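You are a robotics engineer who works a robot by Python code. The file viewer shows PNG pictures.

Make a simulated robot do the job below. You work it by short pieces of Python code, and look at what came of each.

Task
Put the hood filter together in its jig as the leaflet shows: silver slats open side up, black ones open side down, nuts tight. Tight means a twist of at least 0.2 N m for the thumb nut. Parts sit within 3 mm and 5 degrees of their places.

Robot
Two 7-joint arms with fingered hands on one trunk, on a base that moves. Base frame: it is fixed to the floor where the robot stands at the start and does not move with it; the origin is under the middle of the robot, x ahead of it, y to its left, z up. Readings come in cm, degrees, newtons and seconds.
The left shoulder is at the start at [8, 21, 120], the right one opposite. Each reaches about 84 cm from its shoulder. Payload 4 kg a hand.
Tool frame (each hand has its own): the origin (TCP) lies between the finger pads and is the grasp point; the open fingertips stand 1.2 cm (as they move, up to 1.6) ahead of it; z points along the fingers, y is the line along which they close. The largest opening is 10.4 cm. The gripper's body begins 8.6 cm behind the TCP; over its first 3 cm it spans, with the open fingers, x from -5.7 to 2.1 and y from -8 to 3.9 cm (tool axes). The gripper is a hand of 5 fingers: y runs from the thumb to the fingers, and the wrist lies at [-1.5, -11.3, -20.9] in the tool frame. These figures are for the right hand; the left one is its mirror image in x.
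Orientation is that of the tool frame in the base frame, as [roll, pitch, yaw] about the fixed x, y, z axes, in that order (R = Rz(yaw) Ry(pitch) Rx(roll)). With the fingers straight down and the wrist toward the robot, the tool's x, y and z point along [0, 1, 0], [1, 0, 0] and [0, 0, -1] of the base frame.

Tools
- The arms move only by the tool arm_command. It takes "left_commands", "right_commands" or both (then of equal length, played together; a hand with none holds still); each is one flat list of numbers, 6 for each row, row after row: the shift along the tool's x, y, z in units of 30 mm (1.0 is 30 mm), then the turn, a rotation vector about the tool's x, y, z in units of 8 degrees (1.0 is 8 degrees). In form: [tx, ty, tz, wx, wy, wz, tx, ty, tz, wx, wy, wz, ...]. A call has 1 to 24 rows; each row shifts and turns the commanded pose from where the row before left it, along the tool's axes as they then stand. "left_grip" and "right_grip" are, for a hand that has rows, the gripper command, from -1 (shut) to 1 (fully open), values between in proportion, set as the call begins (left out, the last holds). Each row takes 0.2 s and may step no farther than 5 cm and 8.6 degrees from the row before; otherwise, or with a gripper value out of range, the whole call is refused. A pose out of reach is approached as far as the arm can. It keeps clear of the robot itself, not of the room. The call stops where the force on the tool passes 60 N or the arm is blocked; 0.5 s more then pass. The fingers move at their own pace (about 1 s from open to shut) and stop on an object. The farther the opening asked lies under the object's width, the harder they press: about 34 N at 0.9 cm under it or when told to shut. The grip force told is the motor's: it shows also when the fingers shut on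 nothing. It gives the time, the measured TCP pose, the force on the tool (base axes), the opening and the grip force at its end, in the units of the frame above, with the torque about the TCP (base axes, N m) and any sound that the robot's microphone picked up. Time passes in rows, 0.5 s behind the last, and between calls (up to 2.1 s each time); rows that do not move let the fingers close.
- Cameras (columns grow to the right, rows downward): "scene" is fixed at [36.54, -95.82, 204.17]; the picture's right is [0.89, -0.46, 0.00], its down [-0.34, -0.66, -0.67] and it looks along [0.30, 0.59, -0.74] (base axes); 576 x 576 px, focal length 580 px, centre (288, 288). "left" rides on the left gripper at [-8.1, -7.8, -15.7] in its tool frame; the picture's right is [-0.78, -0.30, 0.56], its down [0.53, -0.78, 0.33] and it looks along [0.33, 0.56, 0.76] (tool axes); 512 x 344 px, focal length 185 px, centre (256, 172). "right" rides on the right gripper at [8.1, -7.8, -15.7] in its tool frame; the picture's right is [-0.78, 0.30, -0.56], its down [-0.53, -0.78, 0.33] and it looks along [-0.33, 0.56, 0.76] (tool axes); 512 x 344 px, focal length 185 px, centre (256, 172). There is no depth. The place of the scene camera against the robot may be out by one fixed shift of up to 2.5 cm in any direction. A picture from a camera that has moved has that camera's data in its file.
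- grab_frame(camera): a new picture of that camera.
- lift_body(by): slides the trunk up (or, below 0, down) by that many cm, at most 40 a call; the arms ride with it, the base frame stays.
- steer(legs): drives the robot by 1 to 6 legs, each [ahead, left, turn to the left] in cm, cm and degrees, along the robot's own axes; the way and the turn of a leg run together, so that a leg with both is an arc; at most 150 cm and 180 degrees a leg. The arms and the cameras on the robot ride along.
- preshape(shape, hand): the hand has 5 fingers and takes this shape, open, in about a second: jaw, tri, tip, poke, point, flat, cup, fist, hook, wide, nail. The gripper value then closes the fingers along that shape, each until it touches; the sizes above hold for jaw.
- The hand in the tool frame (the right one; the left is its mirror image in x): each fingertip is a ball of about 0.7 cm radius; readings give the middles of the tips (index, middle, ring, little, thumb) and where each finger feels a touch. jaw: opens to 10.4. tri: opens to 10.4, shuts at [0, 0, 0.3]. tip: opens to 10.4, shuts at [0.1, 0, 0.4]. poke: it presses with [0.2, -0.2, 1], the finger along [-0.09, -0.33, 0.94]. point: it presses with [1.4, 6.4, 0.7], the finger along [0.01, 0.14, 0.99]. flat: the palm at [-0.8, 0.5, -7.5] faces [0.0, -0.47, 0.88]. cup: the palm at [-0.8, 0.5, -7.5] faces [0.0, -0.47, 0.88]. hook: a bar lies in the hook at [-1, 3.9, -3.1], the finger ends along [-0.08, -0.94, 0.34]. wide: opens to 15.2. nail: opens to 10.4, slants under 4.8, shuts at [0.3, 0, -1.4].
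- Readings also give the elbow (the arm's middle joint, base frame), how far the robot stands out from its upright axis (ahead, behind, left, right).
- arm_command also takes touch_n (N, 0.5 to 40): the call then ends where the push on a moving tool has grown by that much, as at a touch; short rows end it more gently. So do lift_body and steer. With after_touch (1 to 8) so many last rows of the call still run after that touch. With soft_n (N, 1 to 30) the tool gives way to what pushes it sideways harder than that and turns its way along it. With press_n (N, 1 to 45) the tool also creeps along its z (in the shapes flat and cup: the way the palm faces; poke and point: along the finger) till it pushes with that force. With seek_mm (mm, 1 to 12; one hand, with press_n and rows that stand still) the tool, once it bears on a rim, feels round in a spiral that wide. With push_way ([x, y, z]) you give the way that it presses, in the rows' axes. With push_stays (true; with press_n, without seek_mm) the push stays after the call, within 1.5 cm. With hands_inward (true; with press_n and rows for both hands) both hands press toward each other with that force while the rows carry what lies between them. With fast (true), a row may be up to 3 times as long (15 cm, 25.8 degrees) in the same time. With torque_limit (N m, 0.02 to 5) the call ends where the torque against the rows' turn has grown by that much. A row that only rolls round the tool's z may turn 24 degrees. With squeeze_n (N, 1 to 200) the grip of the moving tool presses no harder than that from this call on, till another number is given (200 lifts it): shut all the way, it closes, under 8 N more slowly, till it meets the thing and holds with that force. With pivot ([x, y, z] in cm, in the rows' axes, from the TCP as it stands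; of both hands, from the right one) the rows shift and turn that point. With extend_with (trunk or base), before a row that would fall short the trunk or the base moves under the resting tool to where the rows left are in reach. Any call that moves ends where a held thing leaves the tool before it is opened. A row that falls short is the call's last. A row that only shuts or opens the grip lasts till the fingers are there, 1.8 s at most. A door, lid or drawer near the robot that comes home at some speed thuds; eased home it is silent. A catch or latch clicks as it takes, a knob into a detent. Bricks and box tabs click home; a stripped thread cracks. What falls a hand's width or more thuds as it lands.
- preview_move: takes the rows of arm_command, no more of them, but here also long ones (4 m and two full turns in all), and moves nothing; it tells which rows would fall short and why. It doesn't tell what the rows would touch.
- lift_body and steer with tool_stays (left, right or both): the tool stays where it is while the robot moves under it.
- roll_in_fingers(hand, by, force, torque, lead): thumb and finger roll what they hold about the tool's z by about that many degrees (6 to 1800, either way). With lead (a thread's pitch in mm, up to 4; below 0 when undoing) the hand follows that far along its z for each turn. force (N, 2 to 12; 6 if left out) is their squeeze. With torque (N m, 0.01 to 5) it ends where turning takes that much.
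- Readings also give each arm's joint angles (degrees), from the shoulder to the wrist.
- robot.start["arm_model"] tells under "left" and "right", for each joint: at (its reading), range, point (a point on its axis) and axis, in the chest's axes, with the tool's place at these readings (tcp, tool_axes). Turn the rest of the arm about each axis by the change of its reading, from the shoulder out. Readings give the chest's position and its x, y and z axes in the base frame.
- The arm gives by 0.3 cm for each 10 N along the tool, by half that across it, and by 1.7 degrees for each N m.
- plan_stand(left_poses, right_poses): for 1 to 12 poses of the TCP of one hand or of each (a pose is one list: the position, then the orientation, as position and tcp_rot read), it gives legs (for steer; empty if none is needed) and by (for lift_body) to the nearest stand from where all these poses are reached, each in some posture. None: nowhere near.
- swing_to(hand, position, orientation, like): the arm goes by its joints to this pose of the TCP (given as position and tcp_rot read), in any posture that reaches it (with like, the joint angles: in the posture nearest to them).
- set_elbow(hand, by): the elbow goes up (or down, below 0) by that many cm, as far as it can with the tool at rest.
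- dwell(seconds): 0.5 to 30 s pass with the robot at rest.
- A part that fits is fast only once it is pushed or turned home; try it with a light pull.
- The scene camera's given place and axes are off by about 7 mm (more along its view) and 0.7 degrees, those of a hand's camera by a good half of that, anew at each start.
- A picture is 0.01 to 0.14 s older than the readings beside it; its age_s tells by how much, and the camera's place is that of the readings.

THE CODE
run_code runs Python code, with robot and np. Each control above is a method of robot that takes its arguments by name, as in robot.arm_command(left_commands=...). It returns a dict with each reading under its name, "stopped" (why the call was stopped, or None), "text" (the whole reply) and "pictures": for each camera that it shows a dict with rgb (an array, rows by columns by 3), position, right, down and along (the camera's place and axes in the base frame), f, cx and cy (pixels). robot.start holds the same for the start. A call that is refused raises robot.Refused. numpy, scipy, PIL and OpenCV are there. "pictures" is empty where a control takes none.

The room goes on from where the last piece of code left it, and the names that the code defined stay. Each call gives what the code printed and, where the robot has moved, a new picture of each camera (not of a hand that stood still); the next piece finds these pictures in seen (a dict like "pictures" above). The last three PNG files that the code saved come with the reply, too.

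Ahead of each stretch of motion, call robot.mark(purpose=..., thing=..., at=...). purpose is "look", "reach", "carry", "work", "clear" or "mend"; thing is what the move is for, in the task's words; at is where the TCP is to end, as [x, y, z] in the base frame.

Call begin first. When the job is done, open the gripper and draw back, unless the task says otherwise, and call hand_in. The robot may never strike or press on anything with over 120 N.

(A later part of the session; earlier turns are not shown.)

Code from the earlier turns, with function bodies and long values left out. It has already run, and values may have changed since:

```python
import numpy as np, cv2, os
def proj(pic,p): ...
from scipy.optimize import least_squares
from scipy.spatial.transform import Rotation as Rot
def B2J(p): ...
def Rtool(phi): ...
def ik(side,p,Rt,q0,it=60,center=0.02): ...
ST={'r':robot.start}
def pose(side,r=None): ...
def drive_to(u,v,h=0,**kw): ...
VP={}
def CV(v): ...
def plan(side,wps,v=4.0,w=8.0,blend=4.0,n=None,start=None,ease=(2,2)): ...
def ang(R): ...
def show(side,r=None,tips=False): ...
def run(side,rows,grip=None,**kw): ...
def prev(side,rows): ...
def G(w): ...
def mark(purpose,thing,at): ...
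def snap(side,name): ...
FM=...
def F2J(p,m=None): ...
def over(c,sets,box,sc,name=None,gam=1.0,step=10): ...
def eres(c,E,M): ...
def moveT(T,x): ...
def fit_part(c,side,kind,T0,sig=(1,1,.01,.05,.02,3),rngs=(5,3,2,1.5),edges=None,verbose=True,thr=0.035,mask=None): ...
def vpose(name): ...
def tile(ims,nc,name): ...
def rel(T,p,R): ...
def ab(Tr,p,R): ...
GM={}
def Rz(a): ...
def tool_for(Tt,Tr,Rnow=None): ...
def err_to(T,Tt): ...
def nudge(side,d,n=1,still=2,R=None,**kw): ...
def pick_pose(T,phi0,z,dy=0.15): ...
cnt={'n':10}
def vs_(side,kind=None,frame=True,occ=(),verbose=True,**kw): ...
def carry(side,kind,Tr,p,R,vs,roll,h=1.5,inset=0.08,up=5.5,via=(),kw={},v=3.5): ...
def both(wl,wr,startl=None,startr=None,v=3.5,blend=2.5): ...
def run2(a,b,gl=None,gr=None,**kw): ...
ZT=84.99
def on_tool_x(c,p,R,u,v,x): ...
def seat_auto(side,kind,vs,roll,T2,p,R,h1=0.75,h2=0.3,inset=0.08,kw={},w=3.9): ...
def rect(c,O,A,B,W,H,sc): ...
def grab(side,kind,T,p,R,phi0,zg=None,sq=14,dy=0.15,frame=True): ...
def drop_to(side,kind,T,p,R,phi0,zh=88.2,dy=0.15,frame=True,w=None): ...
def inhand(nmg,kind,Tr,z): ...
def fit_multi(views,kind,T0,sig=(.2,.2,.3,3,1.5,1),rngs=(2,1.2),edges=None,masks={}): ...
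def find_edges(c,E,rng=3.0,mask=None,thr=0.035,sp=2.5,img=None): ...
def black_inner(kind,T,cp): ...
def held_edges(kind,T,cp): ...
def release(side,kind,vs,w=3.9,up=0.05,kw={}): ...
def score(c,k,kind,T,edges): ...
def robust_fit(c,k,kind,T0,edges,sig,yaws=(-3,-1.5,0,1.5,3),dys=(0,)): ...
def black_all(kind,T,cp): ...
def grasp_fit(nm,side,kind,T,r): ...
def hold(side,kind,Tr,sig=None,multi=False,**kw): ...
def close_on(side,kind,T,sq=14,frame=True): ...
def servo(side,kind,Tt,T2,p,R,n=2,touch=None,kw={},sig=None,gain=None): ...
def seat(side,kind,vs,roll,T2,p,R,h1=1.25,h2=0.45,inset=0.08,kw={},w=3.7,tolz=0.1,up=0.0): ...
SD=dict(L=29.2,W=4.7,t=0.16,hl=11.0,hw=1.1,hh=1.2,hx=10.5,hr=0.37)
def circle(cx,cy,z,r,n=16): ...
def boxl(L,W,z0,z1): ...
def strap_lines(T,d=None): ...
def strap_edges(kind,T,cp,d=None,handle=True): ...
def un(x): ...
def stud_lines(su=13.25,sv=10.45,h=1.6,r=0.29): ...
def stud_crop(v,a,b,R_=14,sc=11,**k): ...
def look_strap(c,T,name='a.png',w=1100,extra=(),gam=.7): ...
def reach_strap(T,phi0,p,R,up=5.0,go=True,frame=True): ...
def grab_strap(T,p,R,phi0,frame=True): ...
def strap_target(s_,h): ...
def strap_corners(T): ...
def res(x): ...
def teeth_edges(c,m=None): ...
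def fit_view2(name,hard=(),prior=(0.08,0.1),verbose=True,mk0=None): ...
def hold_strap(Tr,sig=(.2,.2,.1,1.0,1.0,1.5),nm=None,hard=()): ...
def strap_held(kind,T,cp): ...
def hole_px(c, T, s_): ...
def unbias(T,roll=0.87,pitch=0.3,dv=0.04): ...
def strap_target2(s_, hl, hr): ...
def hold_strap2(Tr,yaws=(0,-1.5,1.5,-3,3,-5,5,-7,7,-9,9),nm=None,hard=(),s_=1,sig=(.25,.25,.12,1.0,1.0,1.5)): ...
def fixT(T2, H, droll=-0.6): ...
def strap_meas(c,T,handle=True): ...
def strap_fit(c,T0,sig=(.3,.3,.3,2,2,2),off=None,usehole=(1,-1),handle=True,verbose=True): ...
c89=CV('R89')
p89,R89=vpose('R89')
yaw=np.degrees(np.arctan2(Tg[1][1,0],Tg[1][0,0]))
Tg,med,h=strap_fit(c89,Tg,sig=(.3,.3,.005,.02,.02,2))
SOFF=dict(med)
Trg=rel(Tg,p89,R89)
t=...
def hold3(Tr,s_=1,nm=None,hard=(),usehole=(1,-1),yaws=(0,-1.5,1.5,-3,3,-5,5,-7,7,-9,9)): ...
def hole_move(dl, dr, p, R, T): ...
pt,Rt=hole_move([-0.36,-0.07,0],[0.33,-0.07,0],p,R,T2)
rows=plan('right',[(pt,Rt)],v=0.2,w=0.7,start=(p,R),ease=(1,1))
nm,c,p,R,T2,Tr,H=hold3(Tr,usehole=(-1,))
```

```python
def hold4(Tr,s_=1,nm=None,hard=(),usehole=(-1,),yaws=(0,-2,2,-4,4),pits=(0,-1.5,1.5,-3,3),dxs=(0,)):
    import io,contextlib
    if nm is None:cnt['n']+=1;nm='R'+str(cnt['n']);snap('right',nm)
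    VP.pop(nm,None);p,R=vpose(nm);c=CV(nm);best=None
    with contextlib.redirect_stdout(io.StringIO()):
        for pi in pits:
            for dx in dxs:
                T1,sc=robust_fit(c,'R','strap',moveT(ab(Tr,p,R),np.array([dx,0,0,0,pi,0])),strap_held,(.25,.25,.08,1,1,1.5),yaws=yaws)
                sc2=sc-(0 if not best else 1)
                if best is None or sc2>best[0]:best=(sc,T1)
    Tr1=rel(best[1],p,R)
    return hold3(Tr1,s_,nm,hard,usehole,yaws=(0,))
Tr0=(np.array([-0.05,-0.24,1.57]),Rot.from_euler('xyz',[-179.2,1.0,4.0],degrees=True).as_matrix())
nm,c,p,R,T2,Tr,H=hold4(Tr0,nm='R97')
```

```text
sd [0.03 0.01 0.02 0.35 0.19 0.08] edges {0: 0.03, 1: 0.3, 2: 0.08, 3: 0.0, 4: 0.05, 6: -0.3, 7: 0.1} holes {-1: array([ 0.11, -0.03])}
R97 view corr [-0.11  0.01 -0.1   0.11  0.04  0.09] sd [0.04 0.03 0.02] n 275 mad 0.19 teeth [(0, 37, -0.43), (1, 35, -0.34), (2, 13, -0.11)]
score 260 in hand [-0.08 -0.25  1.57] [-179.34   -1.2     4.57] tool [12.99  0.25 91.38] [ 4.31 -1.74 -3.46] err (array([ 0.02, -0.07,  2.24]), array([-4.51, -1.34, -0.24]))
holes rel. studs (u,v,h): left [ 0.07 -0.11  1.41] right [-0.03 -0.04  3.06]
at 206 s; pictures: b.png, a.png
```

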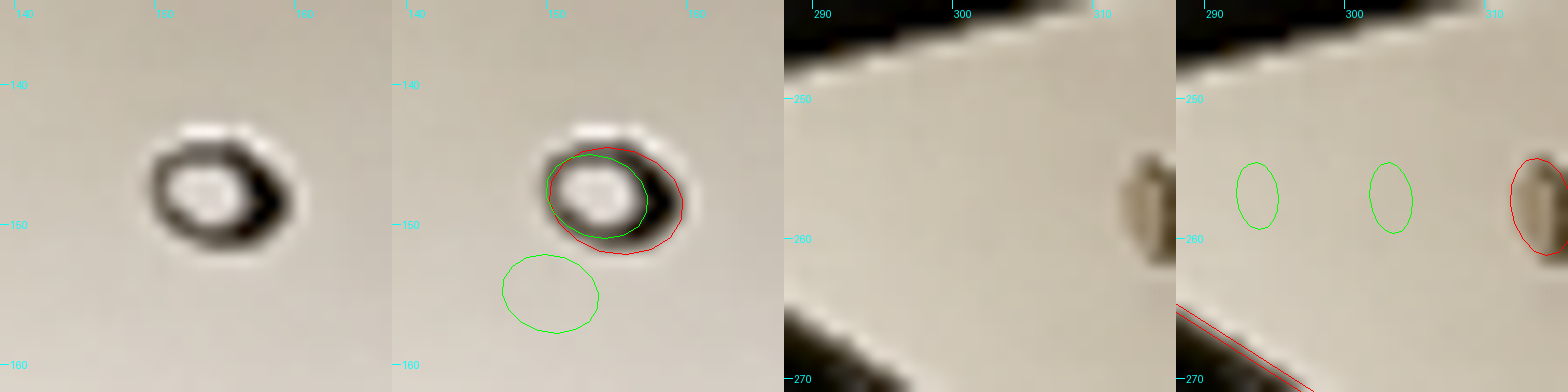

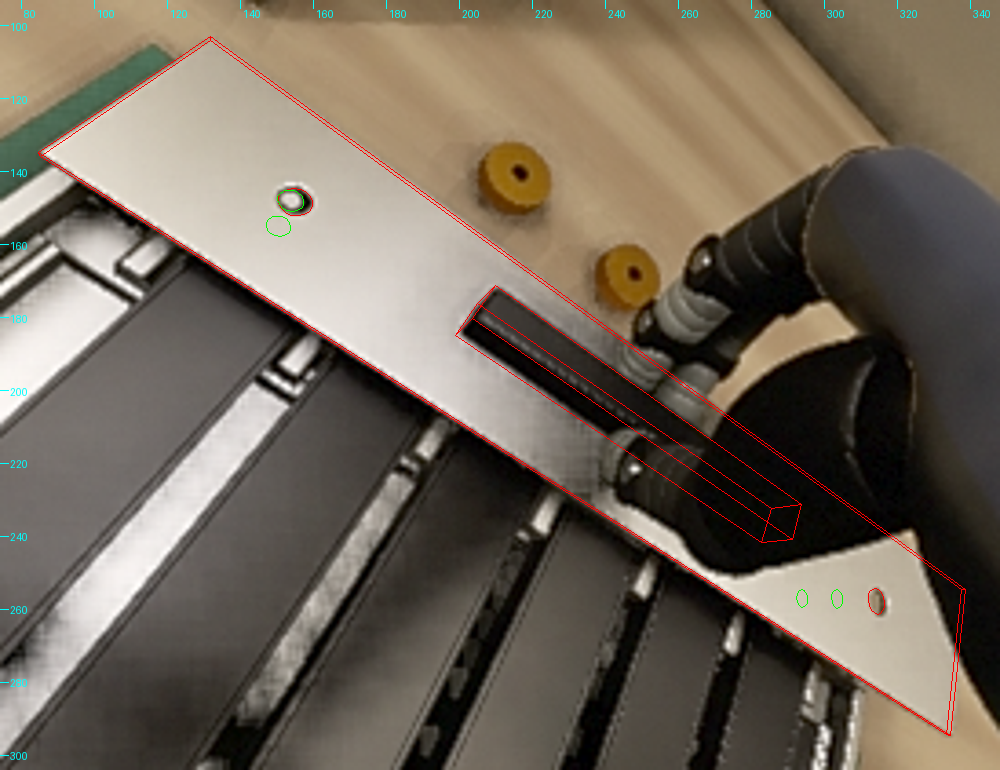

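```python
pa,Ra=hole_move([-0.02,0.08,-0.55],[0,0.08,-1.2],p,R,T2)
pb,Rb=hole_move([-0.02,0.08,-0.85],[0,0.08,-2.0],p,R,T2)
print(p,ang(R),pa,pb,ang(Rb))
rows=plan('right',[(pa,Ra),(pb,Rb)],v=0.25,w=0.6,start=(p,R),blend=0.2,ease=(1,1));print(len(rows))
mark('carry','strap',pb-[0,0,.8])
r=run('right',np.vstack([rows,np.zeros((2,6))]),touch_n=4);show('right',tips=True)
nm,c,p,R,T2,Tr,H=hold4(Tr,usehole=())
```

```text
[12.99  0.25 91.38] [ 4.31 -1.74 -3.46] [12.98  0.28 90.51] [12.98  0.24 89.96] [ 4.26 -1.98 -0.33]
7
right t 207.8 p [13.01  0.06 89.96] phi,tilt [ 4.45 -2.1  -0.9 ] F [ 0.43 -0.32 -1.6 ] T [0.   0.   0.03] w 0.56 gf 14.0 stop: None
   q [7.1, 41.7, -56.0, 92.8, 6.3, -88.8, 46.5] elbow [-12.73 -25.35  96.86] chest [-38.7    0.13 120.04]
   tips [[0.87, 0.94, 0.44], [-0.7, 0.72, 0.31], [-2.49, -0.39, -6.58], [-3.72, -0.54, -7.09], [0.09, -1.43, 0.43]]
    {'left_mean force': [-0.17, 0.3, 0.4], 'right_mean force': [0.06, -0.5, -1.31], 'right_touch': [[0.94, 0.39, 0.4], [-0.69, 0.33, 0.3], None, None, [0.08, -0.74, 0.32]], "right joints allow a turn about the tool's z of": [50.0, -170.0]}
   sd [0.03 0.02 0.03 0.37 0.22 0.09] edges {0: 0.0, 1: -0.43, 2: 0.08, 3: 0.0, 4: 0.04, 6: -0.24, 7: 0.08} holes {}
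R98 view corr [-0.12 -0.01  0.02  0.11  0.03  0.04] sd [0.03 0.03 0.02] n 234 mad 0.14 teeth [(0, 20, -0.12), (1, 17, -0.25), (2, 15, -0.1)]
score 264 in hand [-0.07 -0.23  1.57] [179.43  -1.23   4.79] tool [12.97  0.25 89.86] [ 4.4  -2.13 -0.7 ] err (array([0.03, 0.02, 0.7 ]), array([-1.77, -2.74, -0.3 ]))
holes rel. studs (u,v,h): left [0.09 0.02 0.38] right [-0.04  0.03  1.02]
at 208 s; pictures: scene, right, b.png, a.png
```

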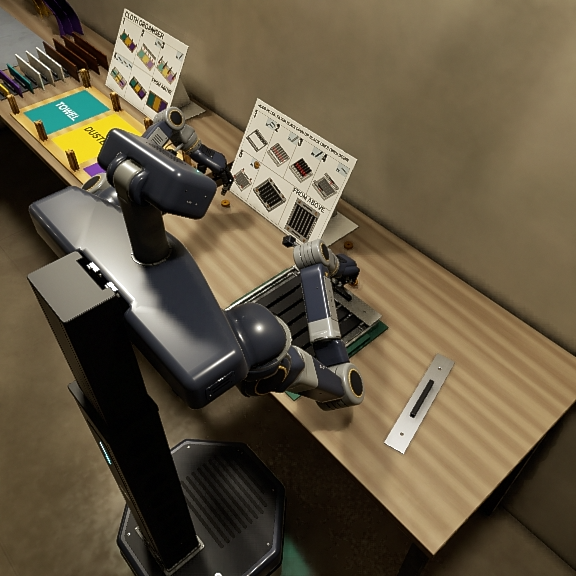

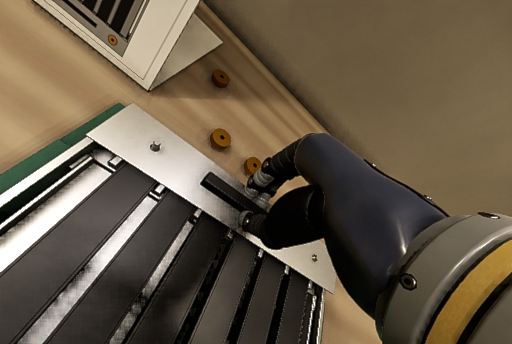

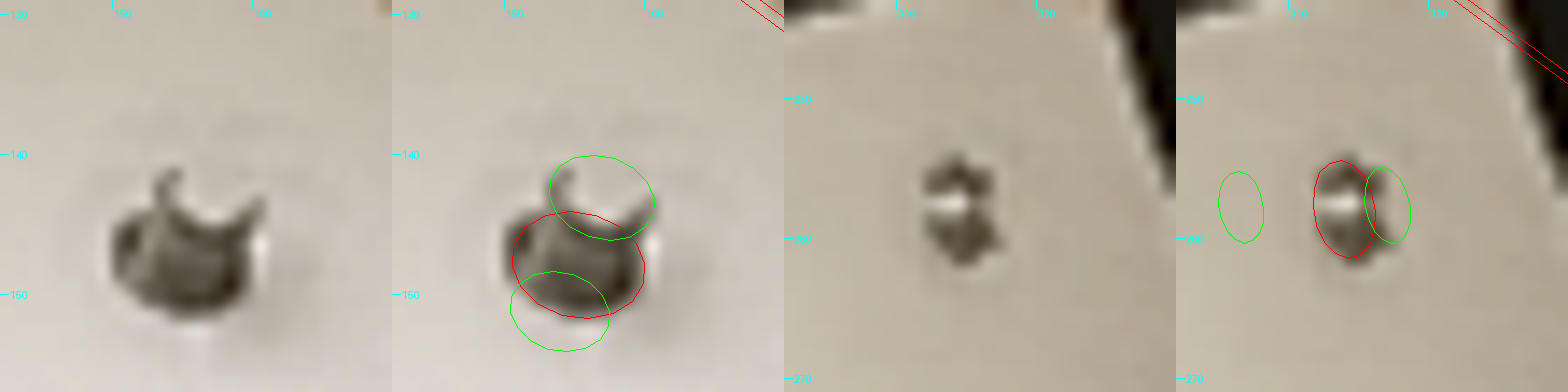

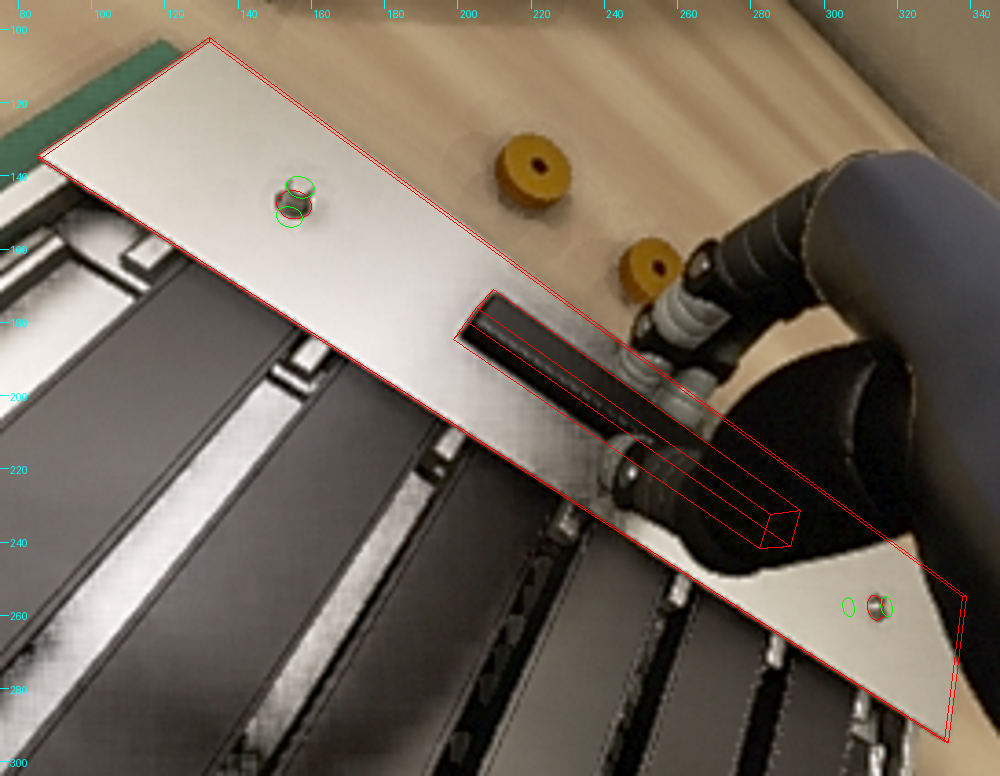

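```python
pb,Rb=hole_move([-0.03,0,-0.5],[-0.0,0,-1.05],p,R,T2)
Rm=Rot.from_rotvec(np.radians([0,2.0,0])).as_matrix();C0=T2[0]-[0,0,.78];pb=C0+Rm@(pb-C0);Rb=Rm@Rb
print(p,ang(R),pb,ang(Rb))
rows=plan('right',[(pb,Rb)],v=0.25,w=1,start=(p,R),ease=(1,2));print(len(rows))
mark('carry','strap',pb)
r=run('right',np.vstack([rows,np.zeros((2,6))]),touch_n=4);show('right',tips=True)
nm,c,p,R,T2,Tr,H=hold4(Tr,usehole=(),yaws=(0,-2,2),pits=(0,-1.5,1.5))
```

```text
[12.97  0.25 89.86] [ 4.4  -2.13 -0.7 ] [13.01  0.21 89.08] [ 4.43 -0.25  0.95]
5
right t 209.6 p [13.2   0.08 89.27] phi,tilt [ 4.62 -0.1   0.6 ] F [0.51 0.38 0.2 ] T [-0.   -0.01 -0.01] w 0.61 gf 13.9 stop: stopped in row 6 (right hand): the force on the tool changed by as much as was asked; the commanded pose now lies on the row's line, as far along as the tool got
   q [7.4, 41.5, -54.8, 91.5, 8.6, -87.8, 45.6] elbow [-12.86 -25.5   96.86] chest [-38.8    0.02 120.02]
   tips [[0.87, 0.94, 0.44], [-0.87, 0.68, 0.29], [-2.49, -0.39, -6.58], [-3.72, -0.54, -7.09], [0.09, -1.43, 0.43]]
    {'right_touch': [[0.86, 0.38, 0.34], [-0.68, 0.32, 0.38], None, None, [0.07, -0.83, 0.22]], "right joints allow a turn about the tool's z of": [60.0, -160.0], 'stopped in row 6 (right hand)': "the force on the tool changed by as much as was asked; the commanded pose now lies on the row's line, as far along as the tool got"}
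   sd [0.03 0.02 0.04 0.37 0.25 0.1 ] edges {0: -0.01, 2: 0.06, 3: 0.01, 4: 0.02, 6: -0.17, 7: 0.0} holes {}
R99 view corr [-0.05  0.08 -0.1   0.08  0.03 -0.  ] sd [0.03 0.03 0.02] n 199 mad 0.11 teeth [(0, 17, -0.02), (1, 13, -0.24), (2, 14, -0.06)]
score 259 in hand [-0.06 -0.25  1.57] [-179.88   -0.73    4.59] tool [13.12  0.17 89.24] [ 4.44 -0.09  0.72] err (array([ 0.1 , -0.01,  0.09]), array([-0.  ,  0.09, -0.03]))
holes rel. studs (u,v,h): left [ 0.1  -0.01  0.09] right [ 0.09 -0.01  0.09]
at 210 s; pictures: scene, right, b.png, a.png
```

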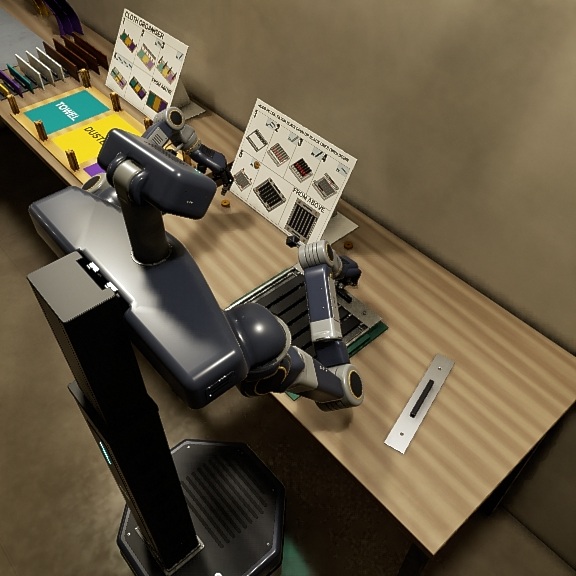

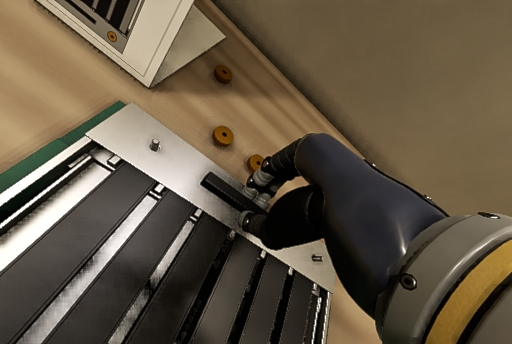

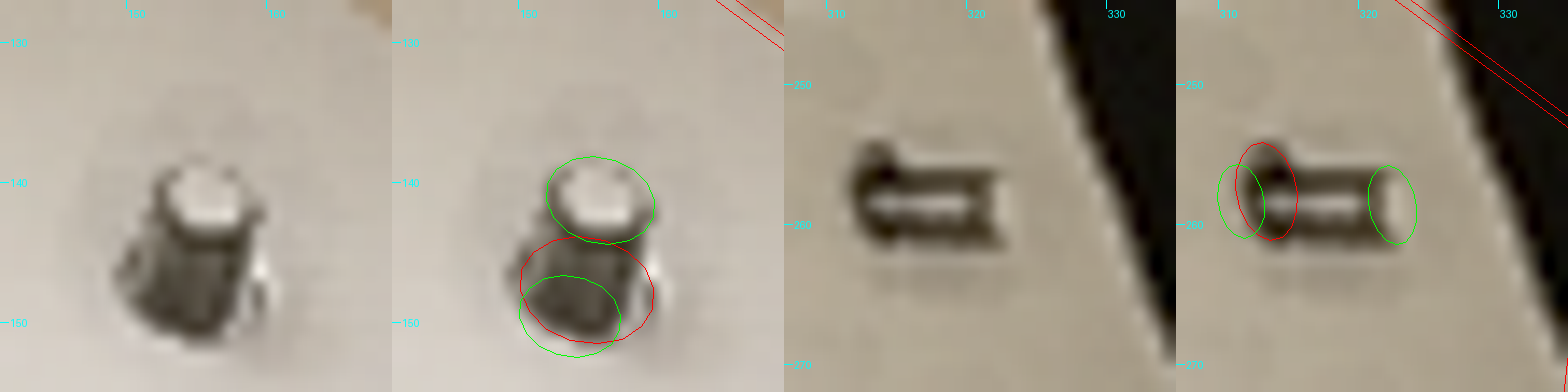

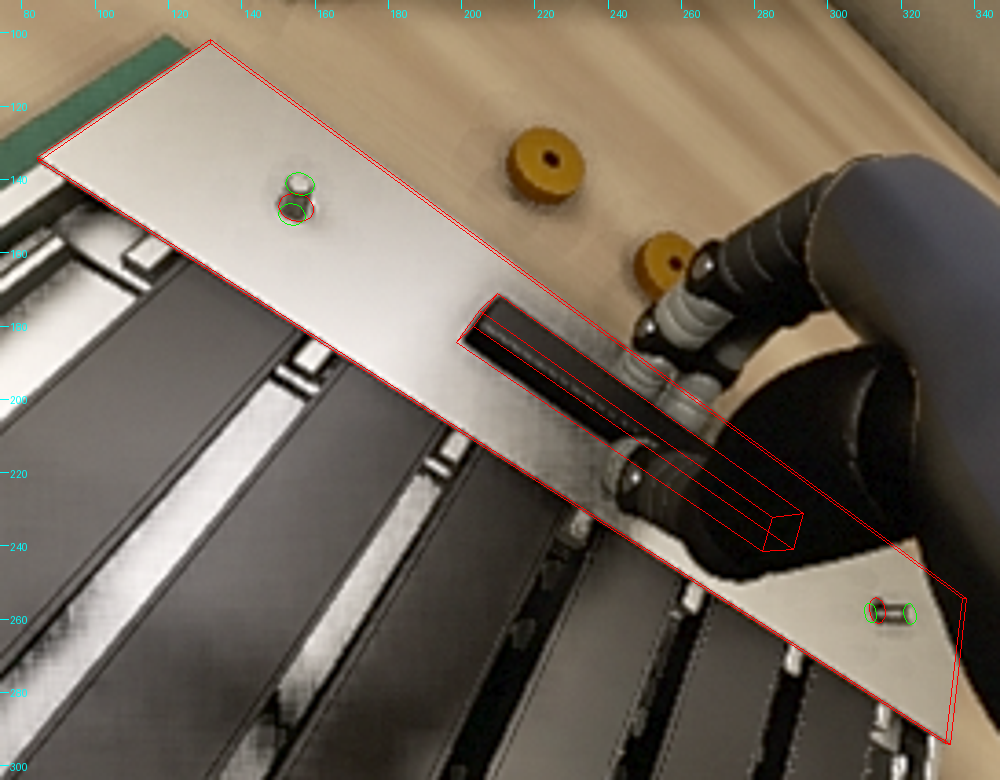

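```python
T1F=T2;PLACED_STRAPS=[strap_corners(T1F)]
snap('scene','S100');cs=CV('S100')
T0=(np.array([5.6,-36,ZT]),Rz(15))
TB=fit_part(cs,'S','strap',T0,edges=strap_edges,rngs=(4,2,1.5));look_strap(cs,TB,'a.png',700)
r0=ST['r'];ch=B2J(r0['chest position']);q0=r0['right_joint angles']
import inspect
def reach(side,pJ,phi,ub,vb,zc=120.03,q0=None,tilt=None):
    Rh=Rz(-0.68);pc=Rh.T@(np.array(pJ)-[ub+0.3,vb+0.1,zc]);Rt=Rh.T@Rtool(phi)
    q,err,m,el=ik(side,pc,Rt,q0 if q0 is not None else ST['r'][side+'_joint angles']);return q,err,m,Rh@el+[ub+0.3,vb+.1,zc]
print(reach('right',pose('right')[0],4.6,-39,0),q0)
for ub in(-39,-44,-48,-50):
    for nm_,pJ,phi in(('T2',[5.6,-36,86.5],-75),('T2',[5.6,-36,86.5],105),('near',[-13.6,0.2,89.2],0),('near',[-13.6,0.2,89.2],5),('N2',[20.3,.7,86.3],0),('nr',[-13.6,-10.3,89],0)):
        q,e,m,el=reach('right',pJ,phi,ub,0);print(ub,nm_,phi,q.round(0),'err %.2f margin %.0f'%(e,m),el)
```

```text
strap at [  5.79 -35.88  84.99] rpy [-0.    0.   15.04] d [ 0.22  0.06 -0.   -0.    0.    0.04] edges [(0, 70, -0.12, 0.17), (1, 14, 0.03, 0.11), (2, 67, -0.11, 0.15), (4, 25, -0.0, 0.07), (5, 2, -0.23, 0.02), (6, 25, -0.02, 0.06), (7, 2, -0.33, 0.03)]
(array([  9.83,  44.79, -60.54,  90.66,  12.13, -87.1 ,  48.84]), np.float64(0.0001060388000868016), np.float64(27.90283592501126), array([-11.4 , -26.38,  98.12])) [7.4, 41.5, -54.8, 91.5, 8.6, -87.8, 45.6]
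-39 T2 -75 [  18.   19.  -13.  101.  -31. -103.   58.] err 0.00 margin 12 [-23.95 -23.87  91.04]
-39 T2 105 [  62.   71.  -86.   59.  106.  -96. -108.] err 0.00 margin 19 [-19.97 -46.92 109.96]
-39 near 0 [ -11.    1.  -63.  128.  -37. -111.   54.] err 0.00 margin 4 [-31.29 -22.77  90.06]
-39 near 5 [  31.    6. -105.  129.  -31. -110.   54.] err 0.00 margin 5 [-29.18 -24.43  90.27]
-39 N2 0 [  2.  49. -54.  70.  11. -77.  49.] err 0.00 margin 38 [ -9.35 -23.41  99.59]
-39 nr 0 [  2. -36. -41. 143. -39. -78.  21.] err 0.00 margin 4 [-50.25 -21.38  96.79]
-44 T2 -75 [  14.   27.  -11.   90.  -30. -101.   61.] err 0.00 margin 14 [-24.84 -24.35  92.45]
-44 T2 105 [  50.   71.  -79.   43.  103.  -98. -113.] err 0.00 margin 17 [-19.86 -44.09 110.07]
-44 near 0 [ -18.    6.  -45.  124.  -29. -107.   49.] err 0.00 margin 8 [-34.07 -21.78  90.09]
-44 near 5 [  -8.    5.  -53.  125.  -27. -104.   44.] err 0.00 margin 11 [-34.72 -22.36  90.07]
-44 N2 0 [ -3.  56. -50.  56.  14. -70.  45.] err 0.00 margin 45 [-12.13 -21.62 102.09]
-44 nr 0 [ 31. -30. -56. 138. -32. -80.   6.] err 0.00 margin 9 [-50.78 -14.02  94.68]
-48 T2 -75 [ 15.  34. -14.  80. -28. -99.  64.] err 0.00 margin 16 [-25.74 -25.37  94.1 ]
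-48 T2 105 [  38.   73.  -69.   25.   96. -102. -120.] err 0.00 margin 13 [-19.24 -40.2  110.47]
-48 near 0 [ -14.   11.  -42.  119.  -23. -105.   46.] err 0.00 margin 10 [-35.68 -21.24  90.35]
-48 near 5 [  -7.   10.  -48.  121.  -20. -102.   42.] err 0.00 margin 13 [-35.89 -22.    90.33]
-48 N2 0 [ -7.  61. -47.  42.  17. -63.  41.] err 0.00 margin 40 [-14.51 -19.42 104.55]
-48 nr 0 [ 50. -24. -70. 133. -28. -84.   3.] err 0.00 margin 14 [-49.76 -12.18  92.93]
-50 T2 -75 [ 15.  37. -16.  74. -26. -98.  66.] err 0.00 margin 17 [-26.22 -25.98  95.12]
-50 T2 105 [  29.   75.  -57.    9.   84. -103. -127.] err 0.00 margin 7 [-18.12 -36.68 111.39]
-50 near 0 [ -11.   14.  -43.  117.  -20. -103.   45.] err 0.00 margin 12 [-36.18 -21.24  90.62]
-50 near 5 [  -4.   14.  -49.  118.  -17. -101.   41.] err 0.00 margin 14 [-36.19 -22.13  90.64]
-50 N2 0 [-10.  65. -46.  33.  18. -59.  39.] err 0.00 margin 31 [-15.75 -17.92 106.14]
-50 nr 0 [ 52. -11. -75. 129. -22. -90.  12.] err 0.00 margin 18 [-47.37 -17.33  90.66]
at 210 s; pictures: a.png
```

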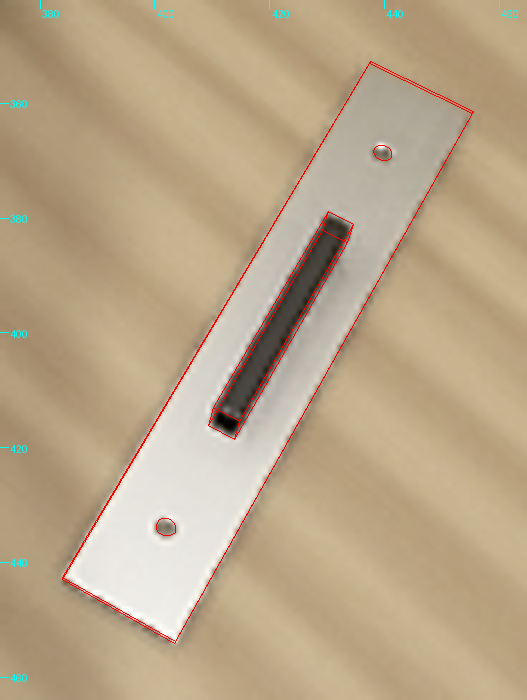

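```python
p,R=pose('right')
mark('clear','strap',p+[0,0,7])
rows=np.vstack([np.zeros((2,6)),plan('right',[(p+[0,0,2.5],R),(p+[-1,-2,7.5],Rtool(-8))],v=2.5,start=(p,R),blend=1.5)])
r=run('right',rows,grip=G(2.8));show('right',tips=True)
nm,c,p,R=vs_('right',frame=False);c=fit_view2(nm,hard=PLACED_STRAPS)
T1F=fit_part(c,'R','strap',T1F,edges=strap_edges,sig=(.3,.3,.1,.3,.3,1),rngs=(2,1.5));print(err_to(T1F,strap_target(1,0)));look_strap(c,T1F,'a.png',900,extra=[(stud_lines(13.2,10.5),(0,255,0))])
mark('reach','strap',[5.8,-35.9,86.5])
r=drive_to(-50,0,h=-0.68);show('right');print(r['robot x, y, heading'],B2J([*r['robot x, y, heading'][:2],0]))
```

```text
right t 212.3 p [12.18 -1.88 96.81] phi,tilt [-8.28 -0.4   0.3 ] F [-0.79  0.52  0.5 ] T [-0.04  0.01  0.04] w 2.79 gf 0.1 stop: None
   q [2.5, 49.3, -48.8, 96.5, 7.2, -106.5, 54.4] elbow [ -9.44 -23.93  99.14] chest [-38.79   0.04 120.02]
   tips [[0.81, 1.99, 0.34], [-0.84, 2.14, 0.4], [-2.52, -0.64, -5.5], [-3.69, -0.83, -6.19], [-0.06, -2.16, 0.29]]
    {"right joints allow a turn about the tool's z of": [20.0, -180.0]}
R100 view corr [-0.06  0.04 -0.1   0.18 -0.    0.06] sd [0.04 0.04 0.02] n 204 mad 0.21 teeth [(0, 9, 0.01), (1, 8, -0.26), (2, 12, -0.11)]
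strap at [12.86  0.09 87.75] rpy [ 0.07 -0.07 89.91] d [-0.03  0.02  0.09 -0.02 -0.07  0.05] edges [(0, 99, -0.0, 0.14), (2, 121, 0.13, 0.23), (3, 32, 0.01, 0.05), (4, 46, 0.01, 0.08), (6, 48, -0.34, 0.15), (7, 5, -0.07, 0.03)]
(array([ 0.08, -0.04,  0.17]), array([0.07, 0.07, 0.02]))
leg [-10.79  -0.07] -0.09999999999999964
right t 214.1 p [ 1.33 -2.08 96.72] phi,tilt [-8.28 -0.2   0.1 ] F [0.59 0.67 0.1 ] T [-0.01  0.03 -0.01] w 2.79 gf 0.0 stop: None
   q [2.5, 49.4, -48.7, 96.3, 7.4, -106.5, 54.2] elbow [-20.33 -23.87  99.52] chest [-49.52   0.05 119.89]
[35.15, -23.8, 14.5] [-49.97  -0.28   0.  ]
at 214 s; pictures: scene, right, left, a.png
```

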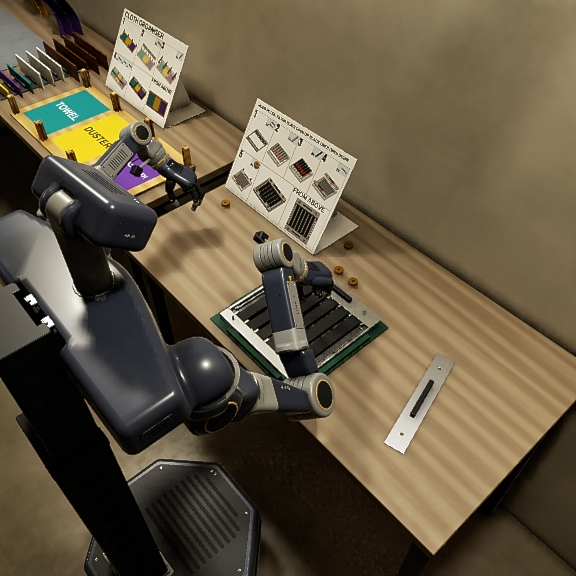

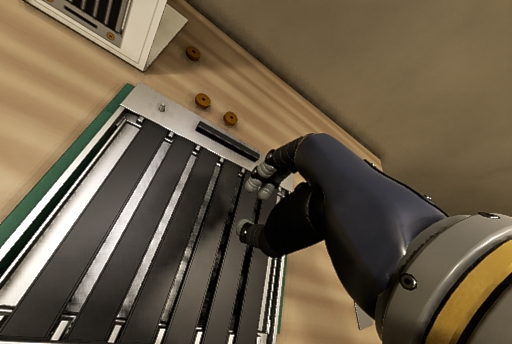

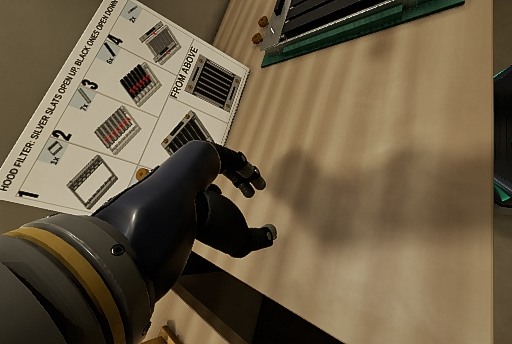

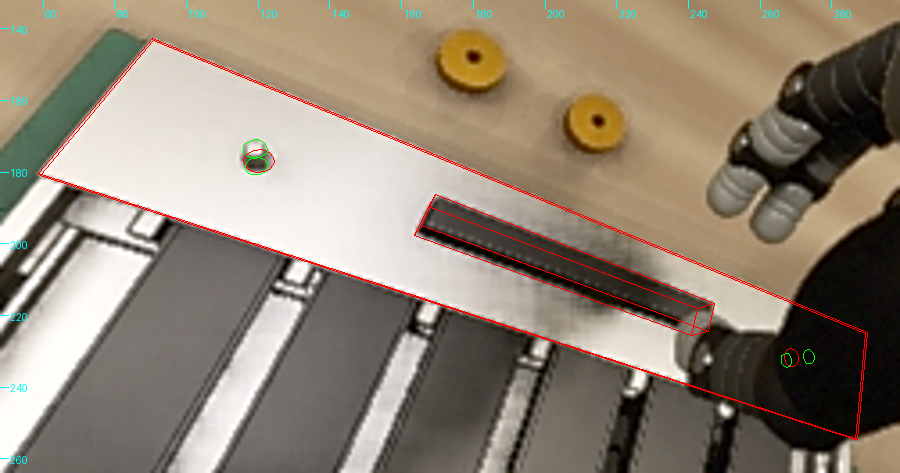

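```python
snap('scene','S101');cs=CV('S101');TB=fit_part(cs,'S','strap',TB,edges=strap_edges,rngs=(4,2,1.5))
p,R=pose('right')
nm,c,p,R,TB2=reach_strap(TB,-75,p,R,up=0,frame=False)
```

```text
strap at [  5.8  -35.88  84.99] rpy [-0.    0.   15.02] d [ 0.01 -0.   -0.   -0.    0.   -0.02] edges [(0, 70, -0.13, 0.18), (1, 14, 0.01, 0.1), (2, 67, -0.1, 0.14), (4, 25, -0.01, 0.07), (5, 2, -0.2, 0.02), (6, 25, -0.0, 0.06), (7, 2, -0.34, 0.03)]
12 every row is in reach
right t 216.9 p [  5.85 -35.9   88.75] phi,tilt [-75.08   0.    -0.1 ] F [-0.14  0.66  0.5 ] T [0.   0.   0.03] w 2.79 gf 0.0 stop: None
   q [27.9, 44.0, -38.0, 76.5, -11.1, -104.9, 74.2] elbow [-25.42 -31.58  97.44] chest [-49.65   0.02 120.05]
   tips [[0.81, 1.99, 0.34], [-0.84, 2.14, 0.4], [-2.52, -0.64, -5.5], [-3.69, -0.83, -6.19], [-0.06, -2.16, 0.29]]
    {"right joints allow a turn about the tool's z of": [80.0, -190.0]}
tool [  5.86 -35.83  88.83] wanted [  5.81 -35.93  88.8 ]
strap at [  5.61 -36.    84.99] rpy [-0.01 -0.   15.09] d [-0.21 -0.06 -0.   -0.01 -0.    0.08] edges [(0, 87, 0.05, 0.12), (1, 16, -0.24, 0.19), (2, 134, 0.09, 0.34), (3, 35, -0.01, 0.05), (4, 26, 0.05, 0.11), (6, 30, -0.49, 0.14), (7, 6, -0.11, 0.07)]
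at 217 s; pictures: scene, right, a.png
```

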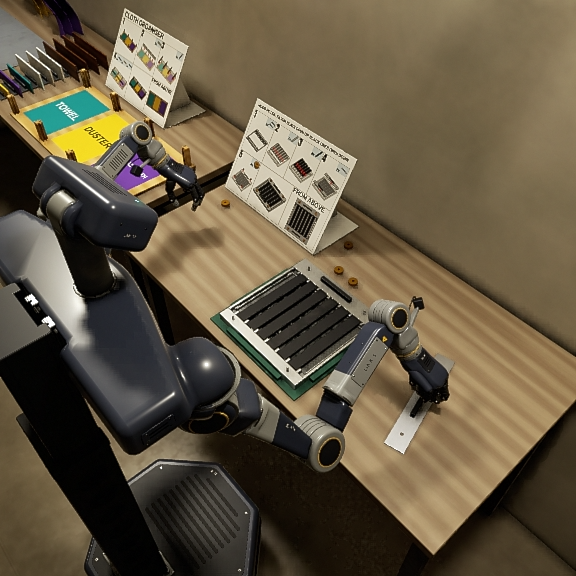

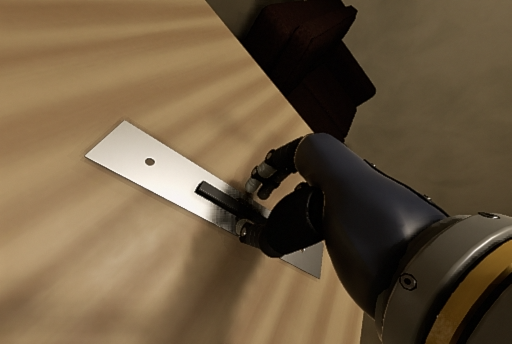

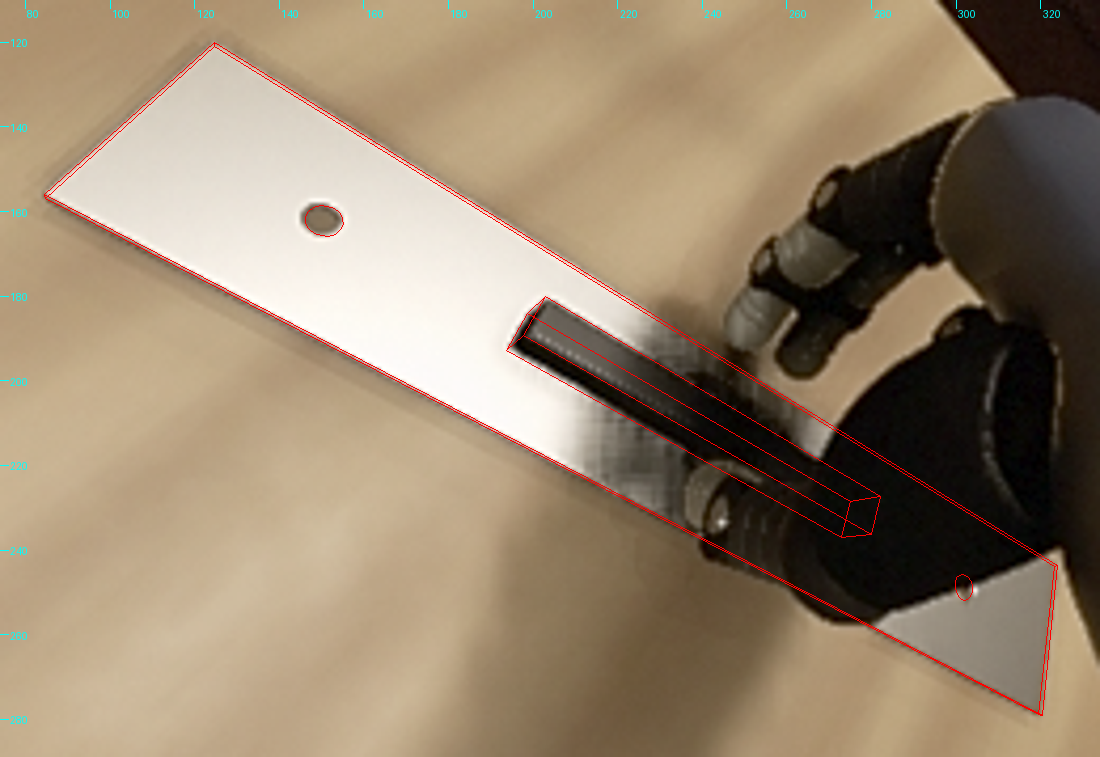

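```python
pp,Rp=pick_pose(TB2,-75,86.5,0.15)
r=run('right',plan('right',[(pp+[0,0,1.3],Rp),(pp,Rp)],v=0.6,start=(p,R),blend=0.5,ease=(0,2)),touch_n=3);show('right')
assert pose('right')[0][2]<pp[2]+0.3
r=run('right',np.zeros((3,6)),grip=-1,squeeze_n=14)
if r['right_gripper_force']<10:show('right');r=nudge('right',[0,0,0.06],n=1,still=2)
show('right',tips=True);nm,c,p,R=vs_('right',frame=False)
Tg=fit_part(c,'R','strap',TB2,edges=strap_held,mask=GM['R'],sig=(.5,.5,.1,.1,.1,2),rngs=(4,2,1.5))
Tg,_,_=strap_fit(c,Tg,off=SOFF);Tr=rel(Tg,p,R)
print(Tg[0],Rot.from_matrix(Tg[1]).as_euler('xyz',degrees=True),'in hand',Tr[0],Rot.from_matrix(Tr[1]).as_euler('xyz',degrees=True));look_strap(c,Tg,'b.png',800)
```

```text
right t 218.4 p [  5.68 -36.3   86.47] phi,tilt [-74.98  -0.1   -0.1 ] F [-0.29  0.08  1.6 ] T [ 0.05 -0.03 -0.02] w 2.79 gf 0.0 stop: None
   q [28.6, 41.6, -38.3, 75.1, -12.1, -101.3, 75.0] elbow [-26.52 -31.24  96.73] chest [-49.67   0.04 120.05]
    {'right_touch': [None, None, None, None, [0.39, -2.52, 1.18]], "right joints allow a turn about the tool's z of": [80.0, -180.0]}
right t 220.6 p [  5.68 -36.26  86.47] phi,tilt [-74.98   0.    -0.1 ] F [0.26 1.79 2.1 ] T [0.04 0.02 0.  ] w 0.63 gf 14.4 stop: None
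   q [28.6, 41.6, -38.3, 75.1, -12.0, -101.4, 75.0] elbow [-26.52 -31.24  96.73] chest [-49.68   0.06 120.05]
   tips [[0.76, 0.91, 0.42], [-0.76, 0.96, 0.39], [-2.39, -0.76, -6.25], [-3.62, -0.74, -6.82], [-0.06, -1.17, 0.26]]
    {'left_mean force': [-0.09, -0.12, -0.01], 'right_mean force': [-0.47, 0.94, 2.7], 'right_touch': [[0.82, 0.48, 0.44], [-0.83, 0.55, 0.35], None, None, [0.13, -0.9, 0.52]], "right joints allow a turn about the tool's z of": [80.0, -180.0]}
strap at [  5.48 -36.05  85.08] rpy [-0.02 -0.01 14.98] d [-0.14 -0.02  0.09 -0.01 -0.01 -0.11] edges [(0, 96, 0.03, 0.07), (2, 154, 0.02, 0.36), (3, 39, -0.0, 0.03)]
   sd [0.01 0.03 0.07 0.33 0.3  0.12] edges {0: -0.02, 2: 0.04, 3: -0.01, 4: -0.04, 6: -0.11, 7: -0.01} holes {1: array([-0.05,  0.12])}
[  5.53 -36.06  85.06] [-0.21  0.14 14.97] in hand [-0.01 -0.12  1.54] [179.76  -0.17   0.09]
at 221 s; pictures: scene, right, b.png
```

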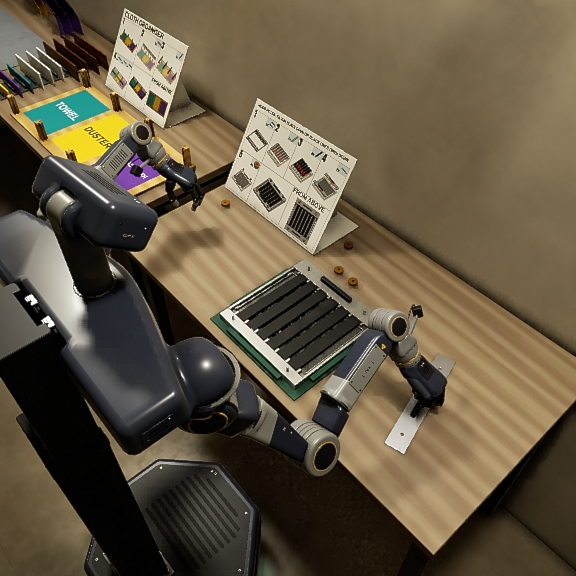

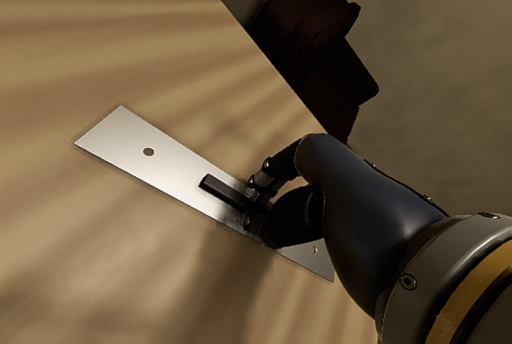

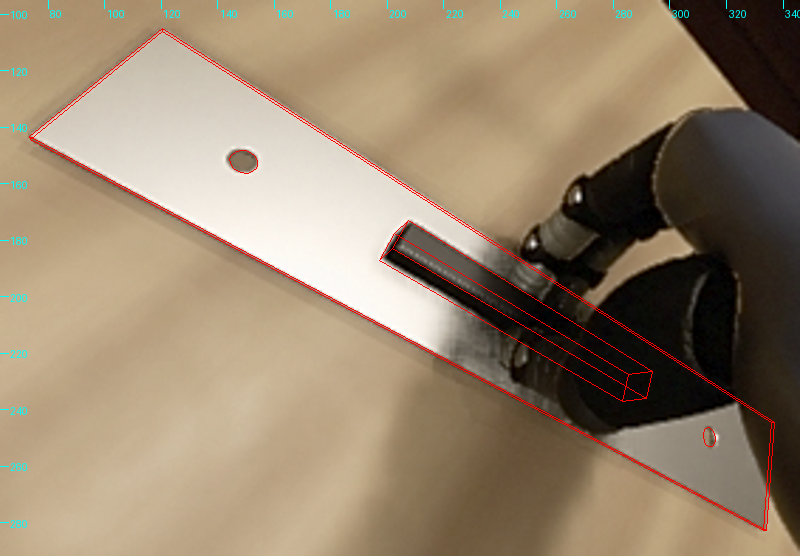

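```python
p,R=pose('right')
Trn=(Tr[0],Rot.from_euler('xyz',[180,0,0],degrees=True).as_matrix())
pt,Rt=tool_for(strap_target2(-1,2.35,3.25),Trn,Rtool(0));print(pt,ang(Rt))
wps=[(np.array([p[0],p[1],93.5]),R),(pt+[0,0,2.5],Rt),(pt,Rt)]
rows=plan('right',wps,v=3.2,w=6,start=(p,R),blend=3,ease=(3,4));tx=prev('right',rows[:24]);print(len(rows),tx[:300])
assert tx.startswith('every row')
mark('carry','strap',pt-[0,0,2.7])
r=run('right',rows);show('right',tips=True)
nm,c,p,R,T2,Tr,H=hold4(Tr,s_=-1,hard=PLACED_STRAPS,usehole=(1,-1),yaws=(0,-2,2,-4,4,-6,6),pits=(0,-1.5,1.5))
```

```text
[-13.5    0.26  91.92] [-0.12 -0.   -2.46]
19 every row is in reach
right fingertips at the last pose, as now bent (base frame): [[70.8, -13.1, 91.5], [71.2, -14.7, 91.6], [69.9, -16.4, 98.3], [70.2, -17.5, 98.9], [68.9, -14.4, 91.6]]
right t 224.8 p [-13.8    0.31  91.92] phi,tilt [ 0.23 -0.3  -2.4 ] F [-0.26  0.17 -2.3 ] T [ 0.01 -0.    0.01] w 0.6 gf 14.3 stop: None
   q [-31.2, 17.4, -23.1, 117.8, -25.5, -110.0, 39.1] elbow [-35.55 -18.22  90.91] chest [-49.69   0.04 120.08]
   tips [[0.76, 0.91, 0.42], [-0.76, 0.96, 0.39], [-2.48, -0.5, -6.48], [-3.67, -0.41, -7.02], [-0.06, -1.17, 0.26]]
    {'right_touch': [[0.85, 0.49, 0.37], [-0.84, 0.43, 0.42], None, None, [0.06, -0.73, 0.35]], "right joints allow a turn about the tool's z of": [10.0, -260.0]}
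   sd [0.01 0.01 0.02 0.33 0.13 0.06] edges {0: 0.04, 2: 0.07, 3: -0.05, 4: 0.08, 6: 0.01, 7: 0.22} holes {1: array([-0.05,  0.09]), -1: array([0.05, 0.02])}
R103 view corr [ 0.04  0.02  0.12  0.05 -0.06  0.12] sd [0.03 0.04 0.05] n 243 mad 0.14 teeth [(2, 2, -0.38)]
score 257 in hand [ 0.01 -0.1   1.58] [179.41   0.05   0.5 ] tool [-13.74   0.39  91.97] [ 0.22 -0.2  -2.35] err (array([-0.21,  0.15,  2.81]), array([-2.3 , -0.8 , -0.15]))
holes rel. studs (u,v,h): left [-0.18  0.14  2.39] right [-0.24  0.16  3.23]
at 225 s; pictures: scene, right, b.png, a.png
```

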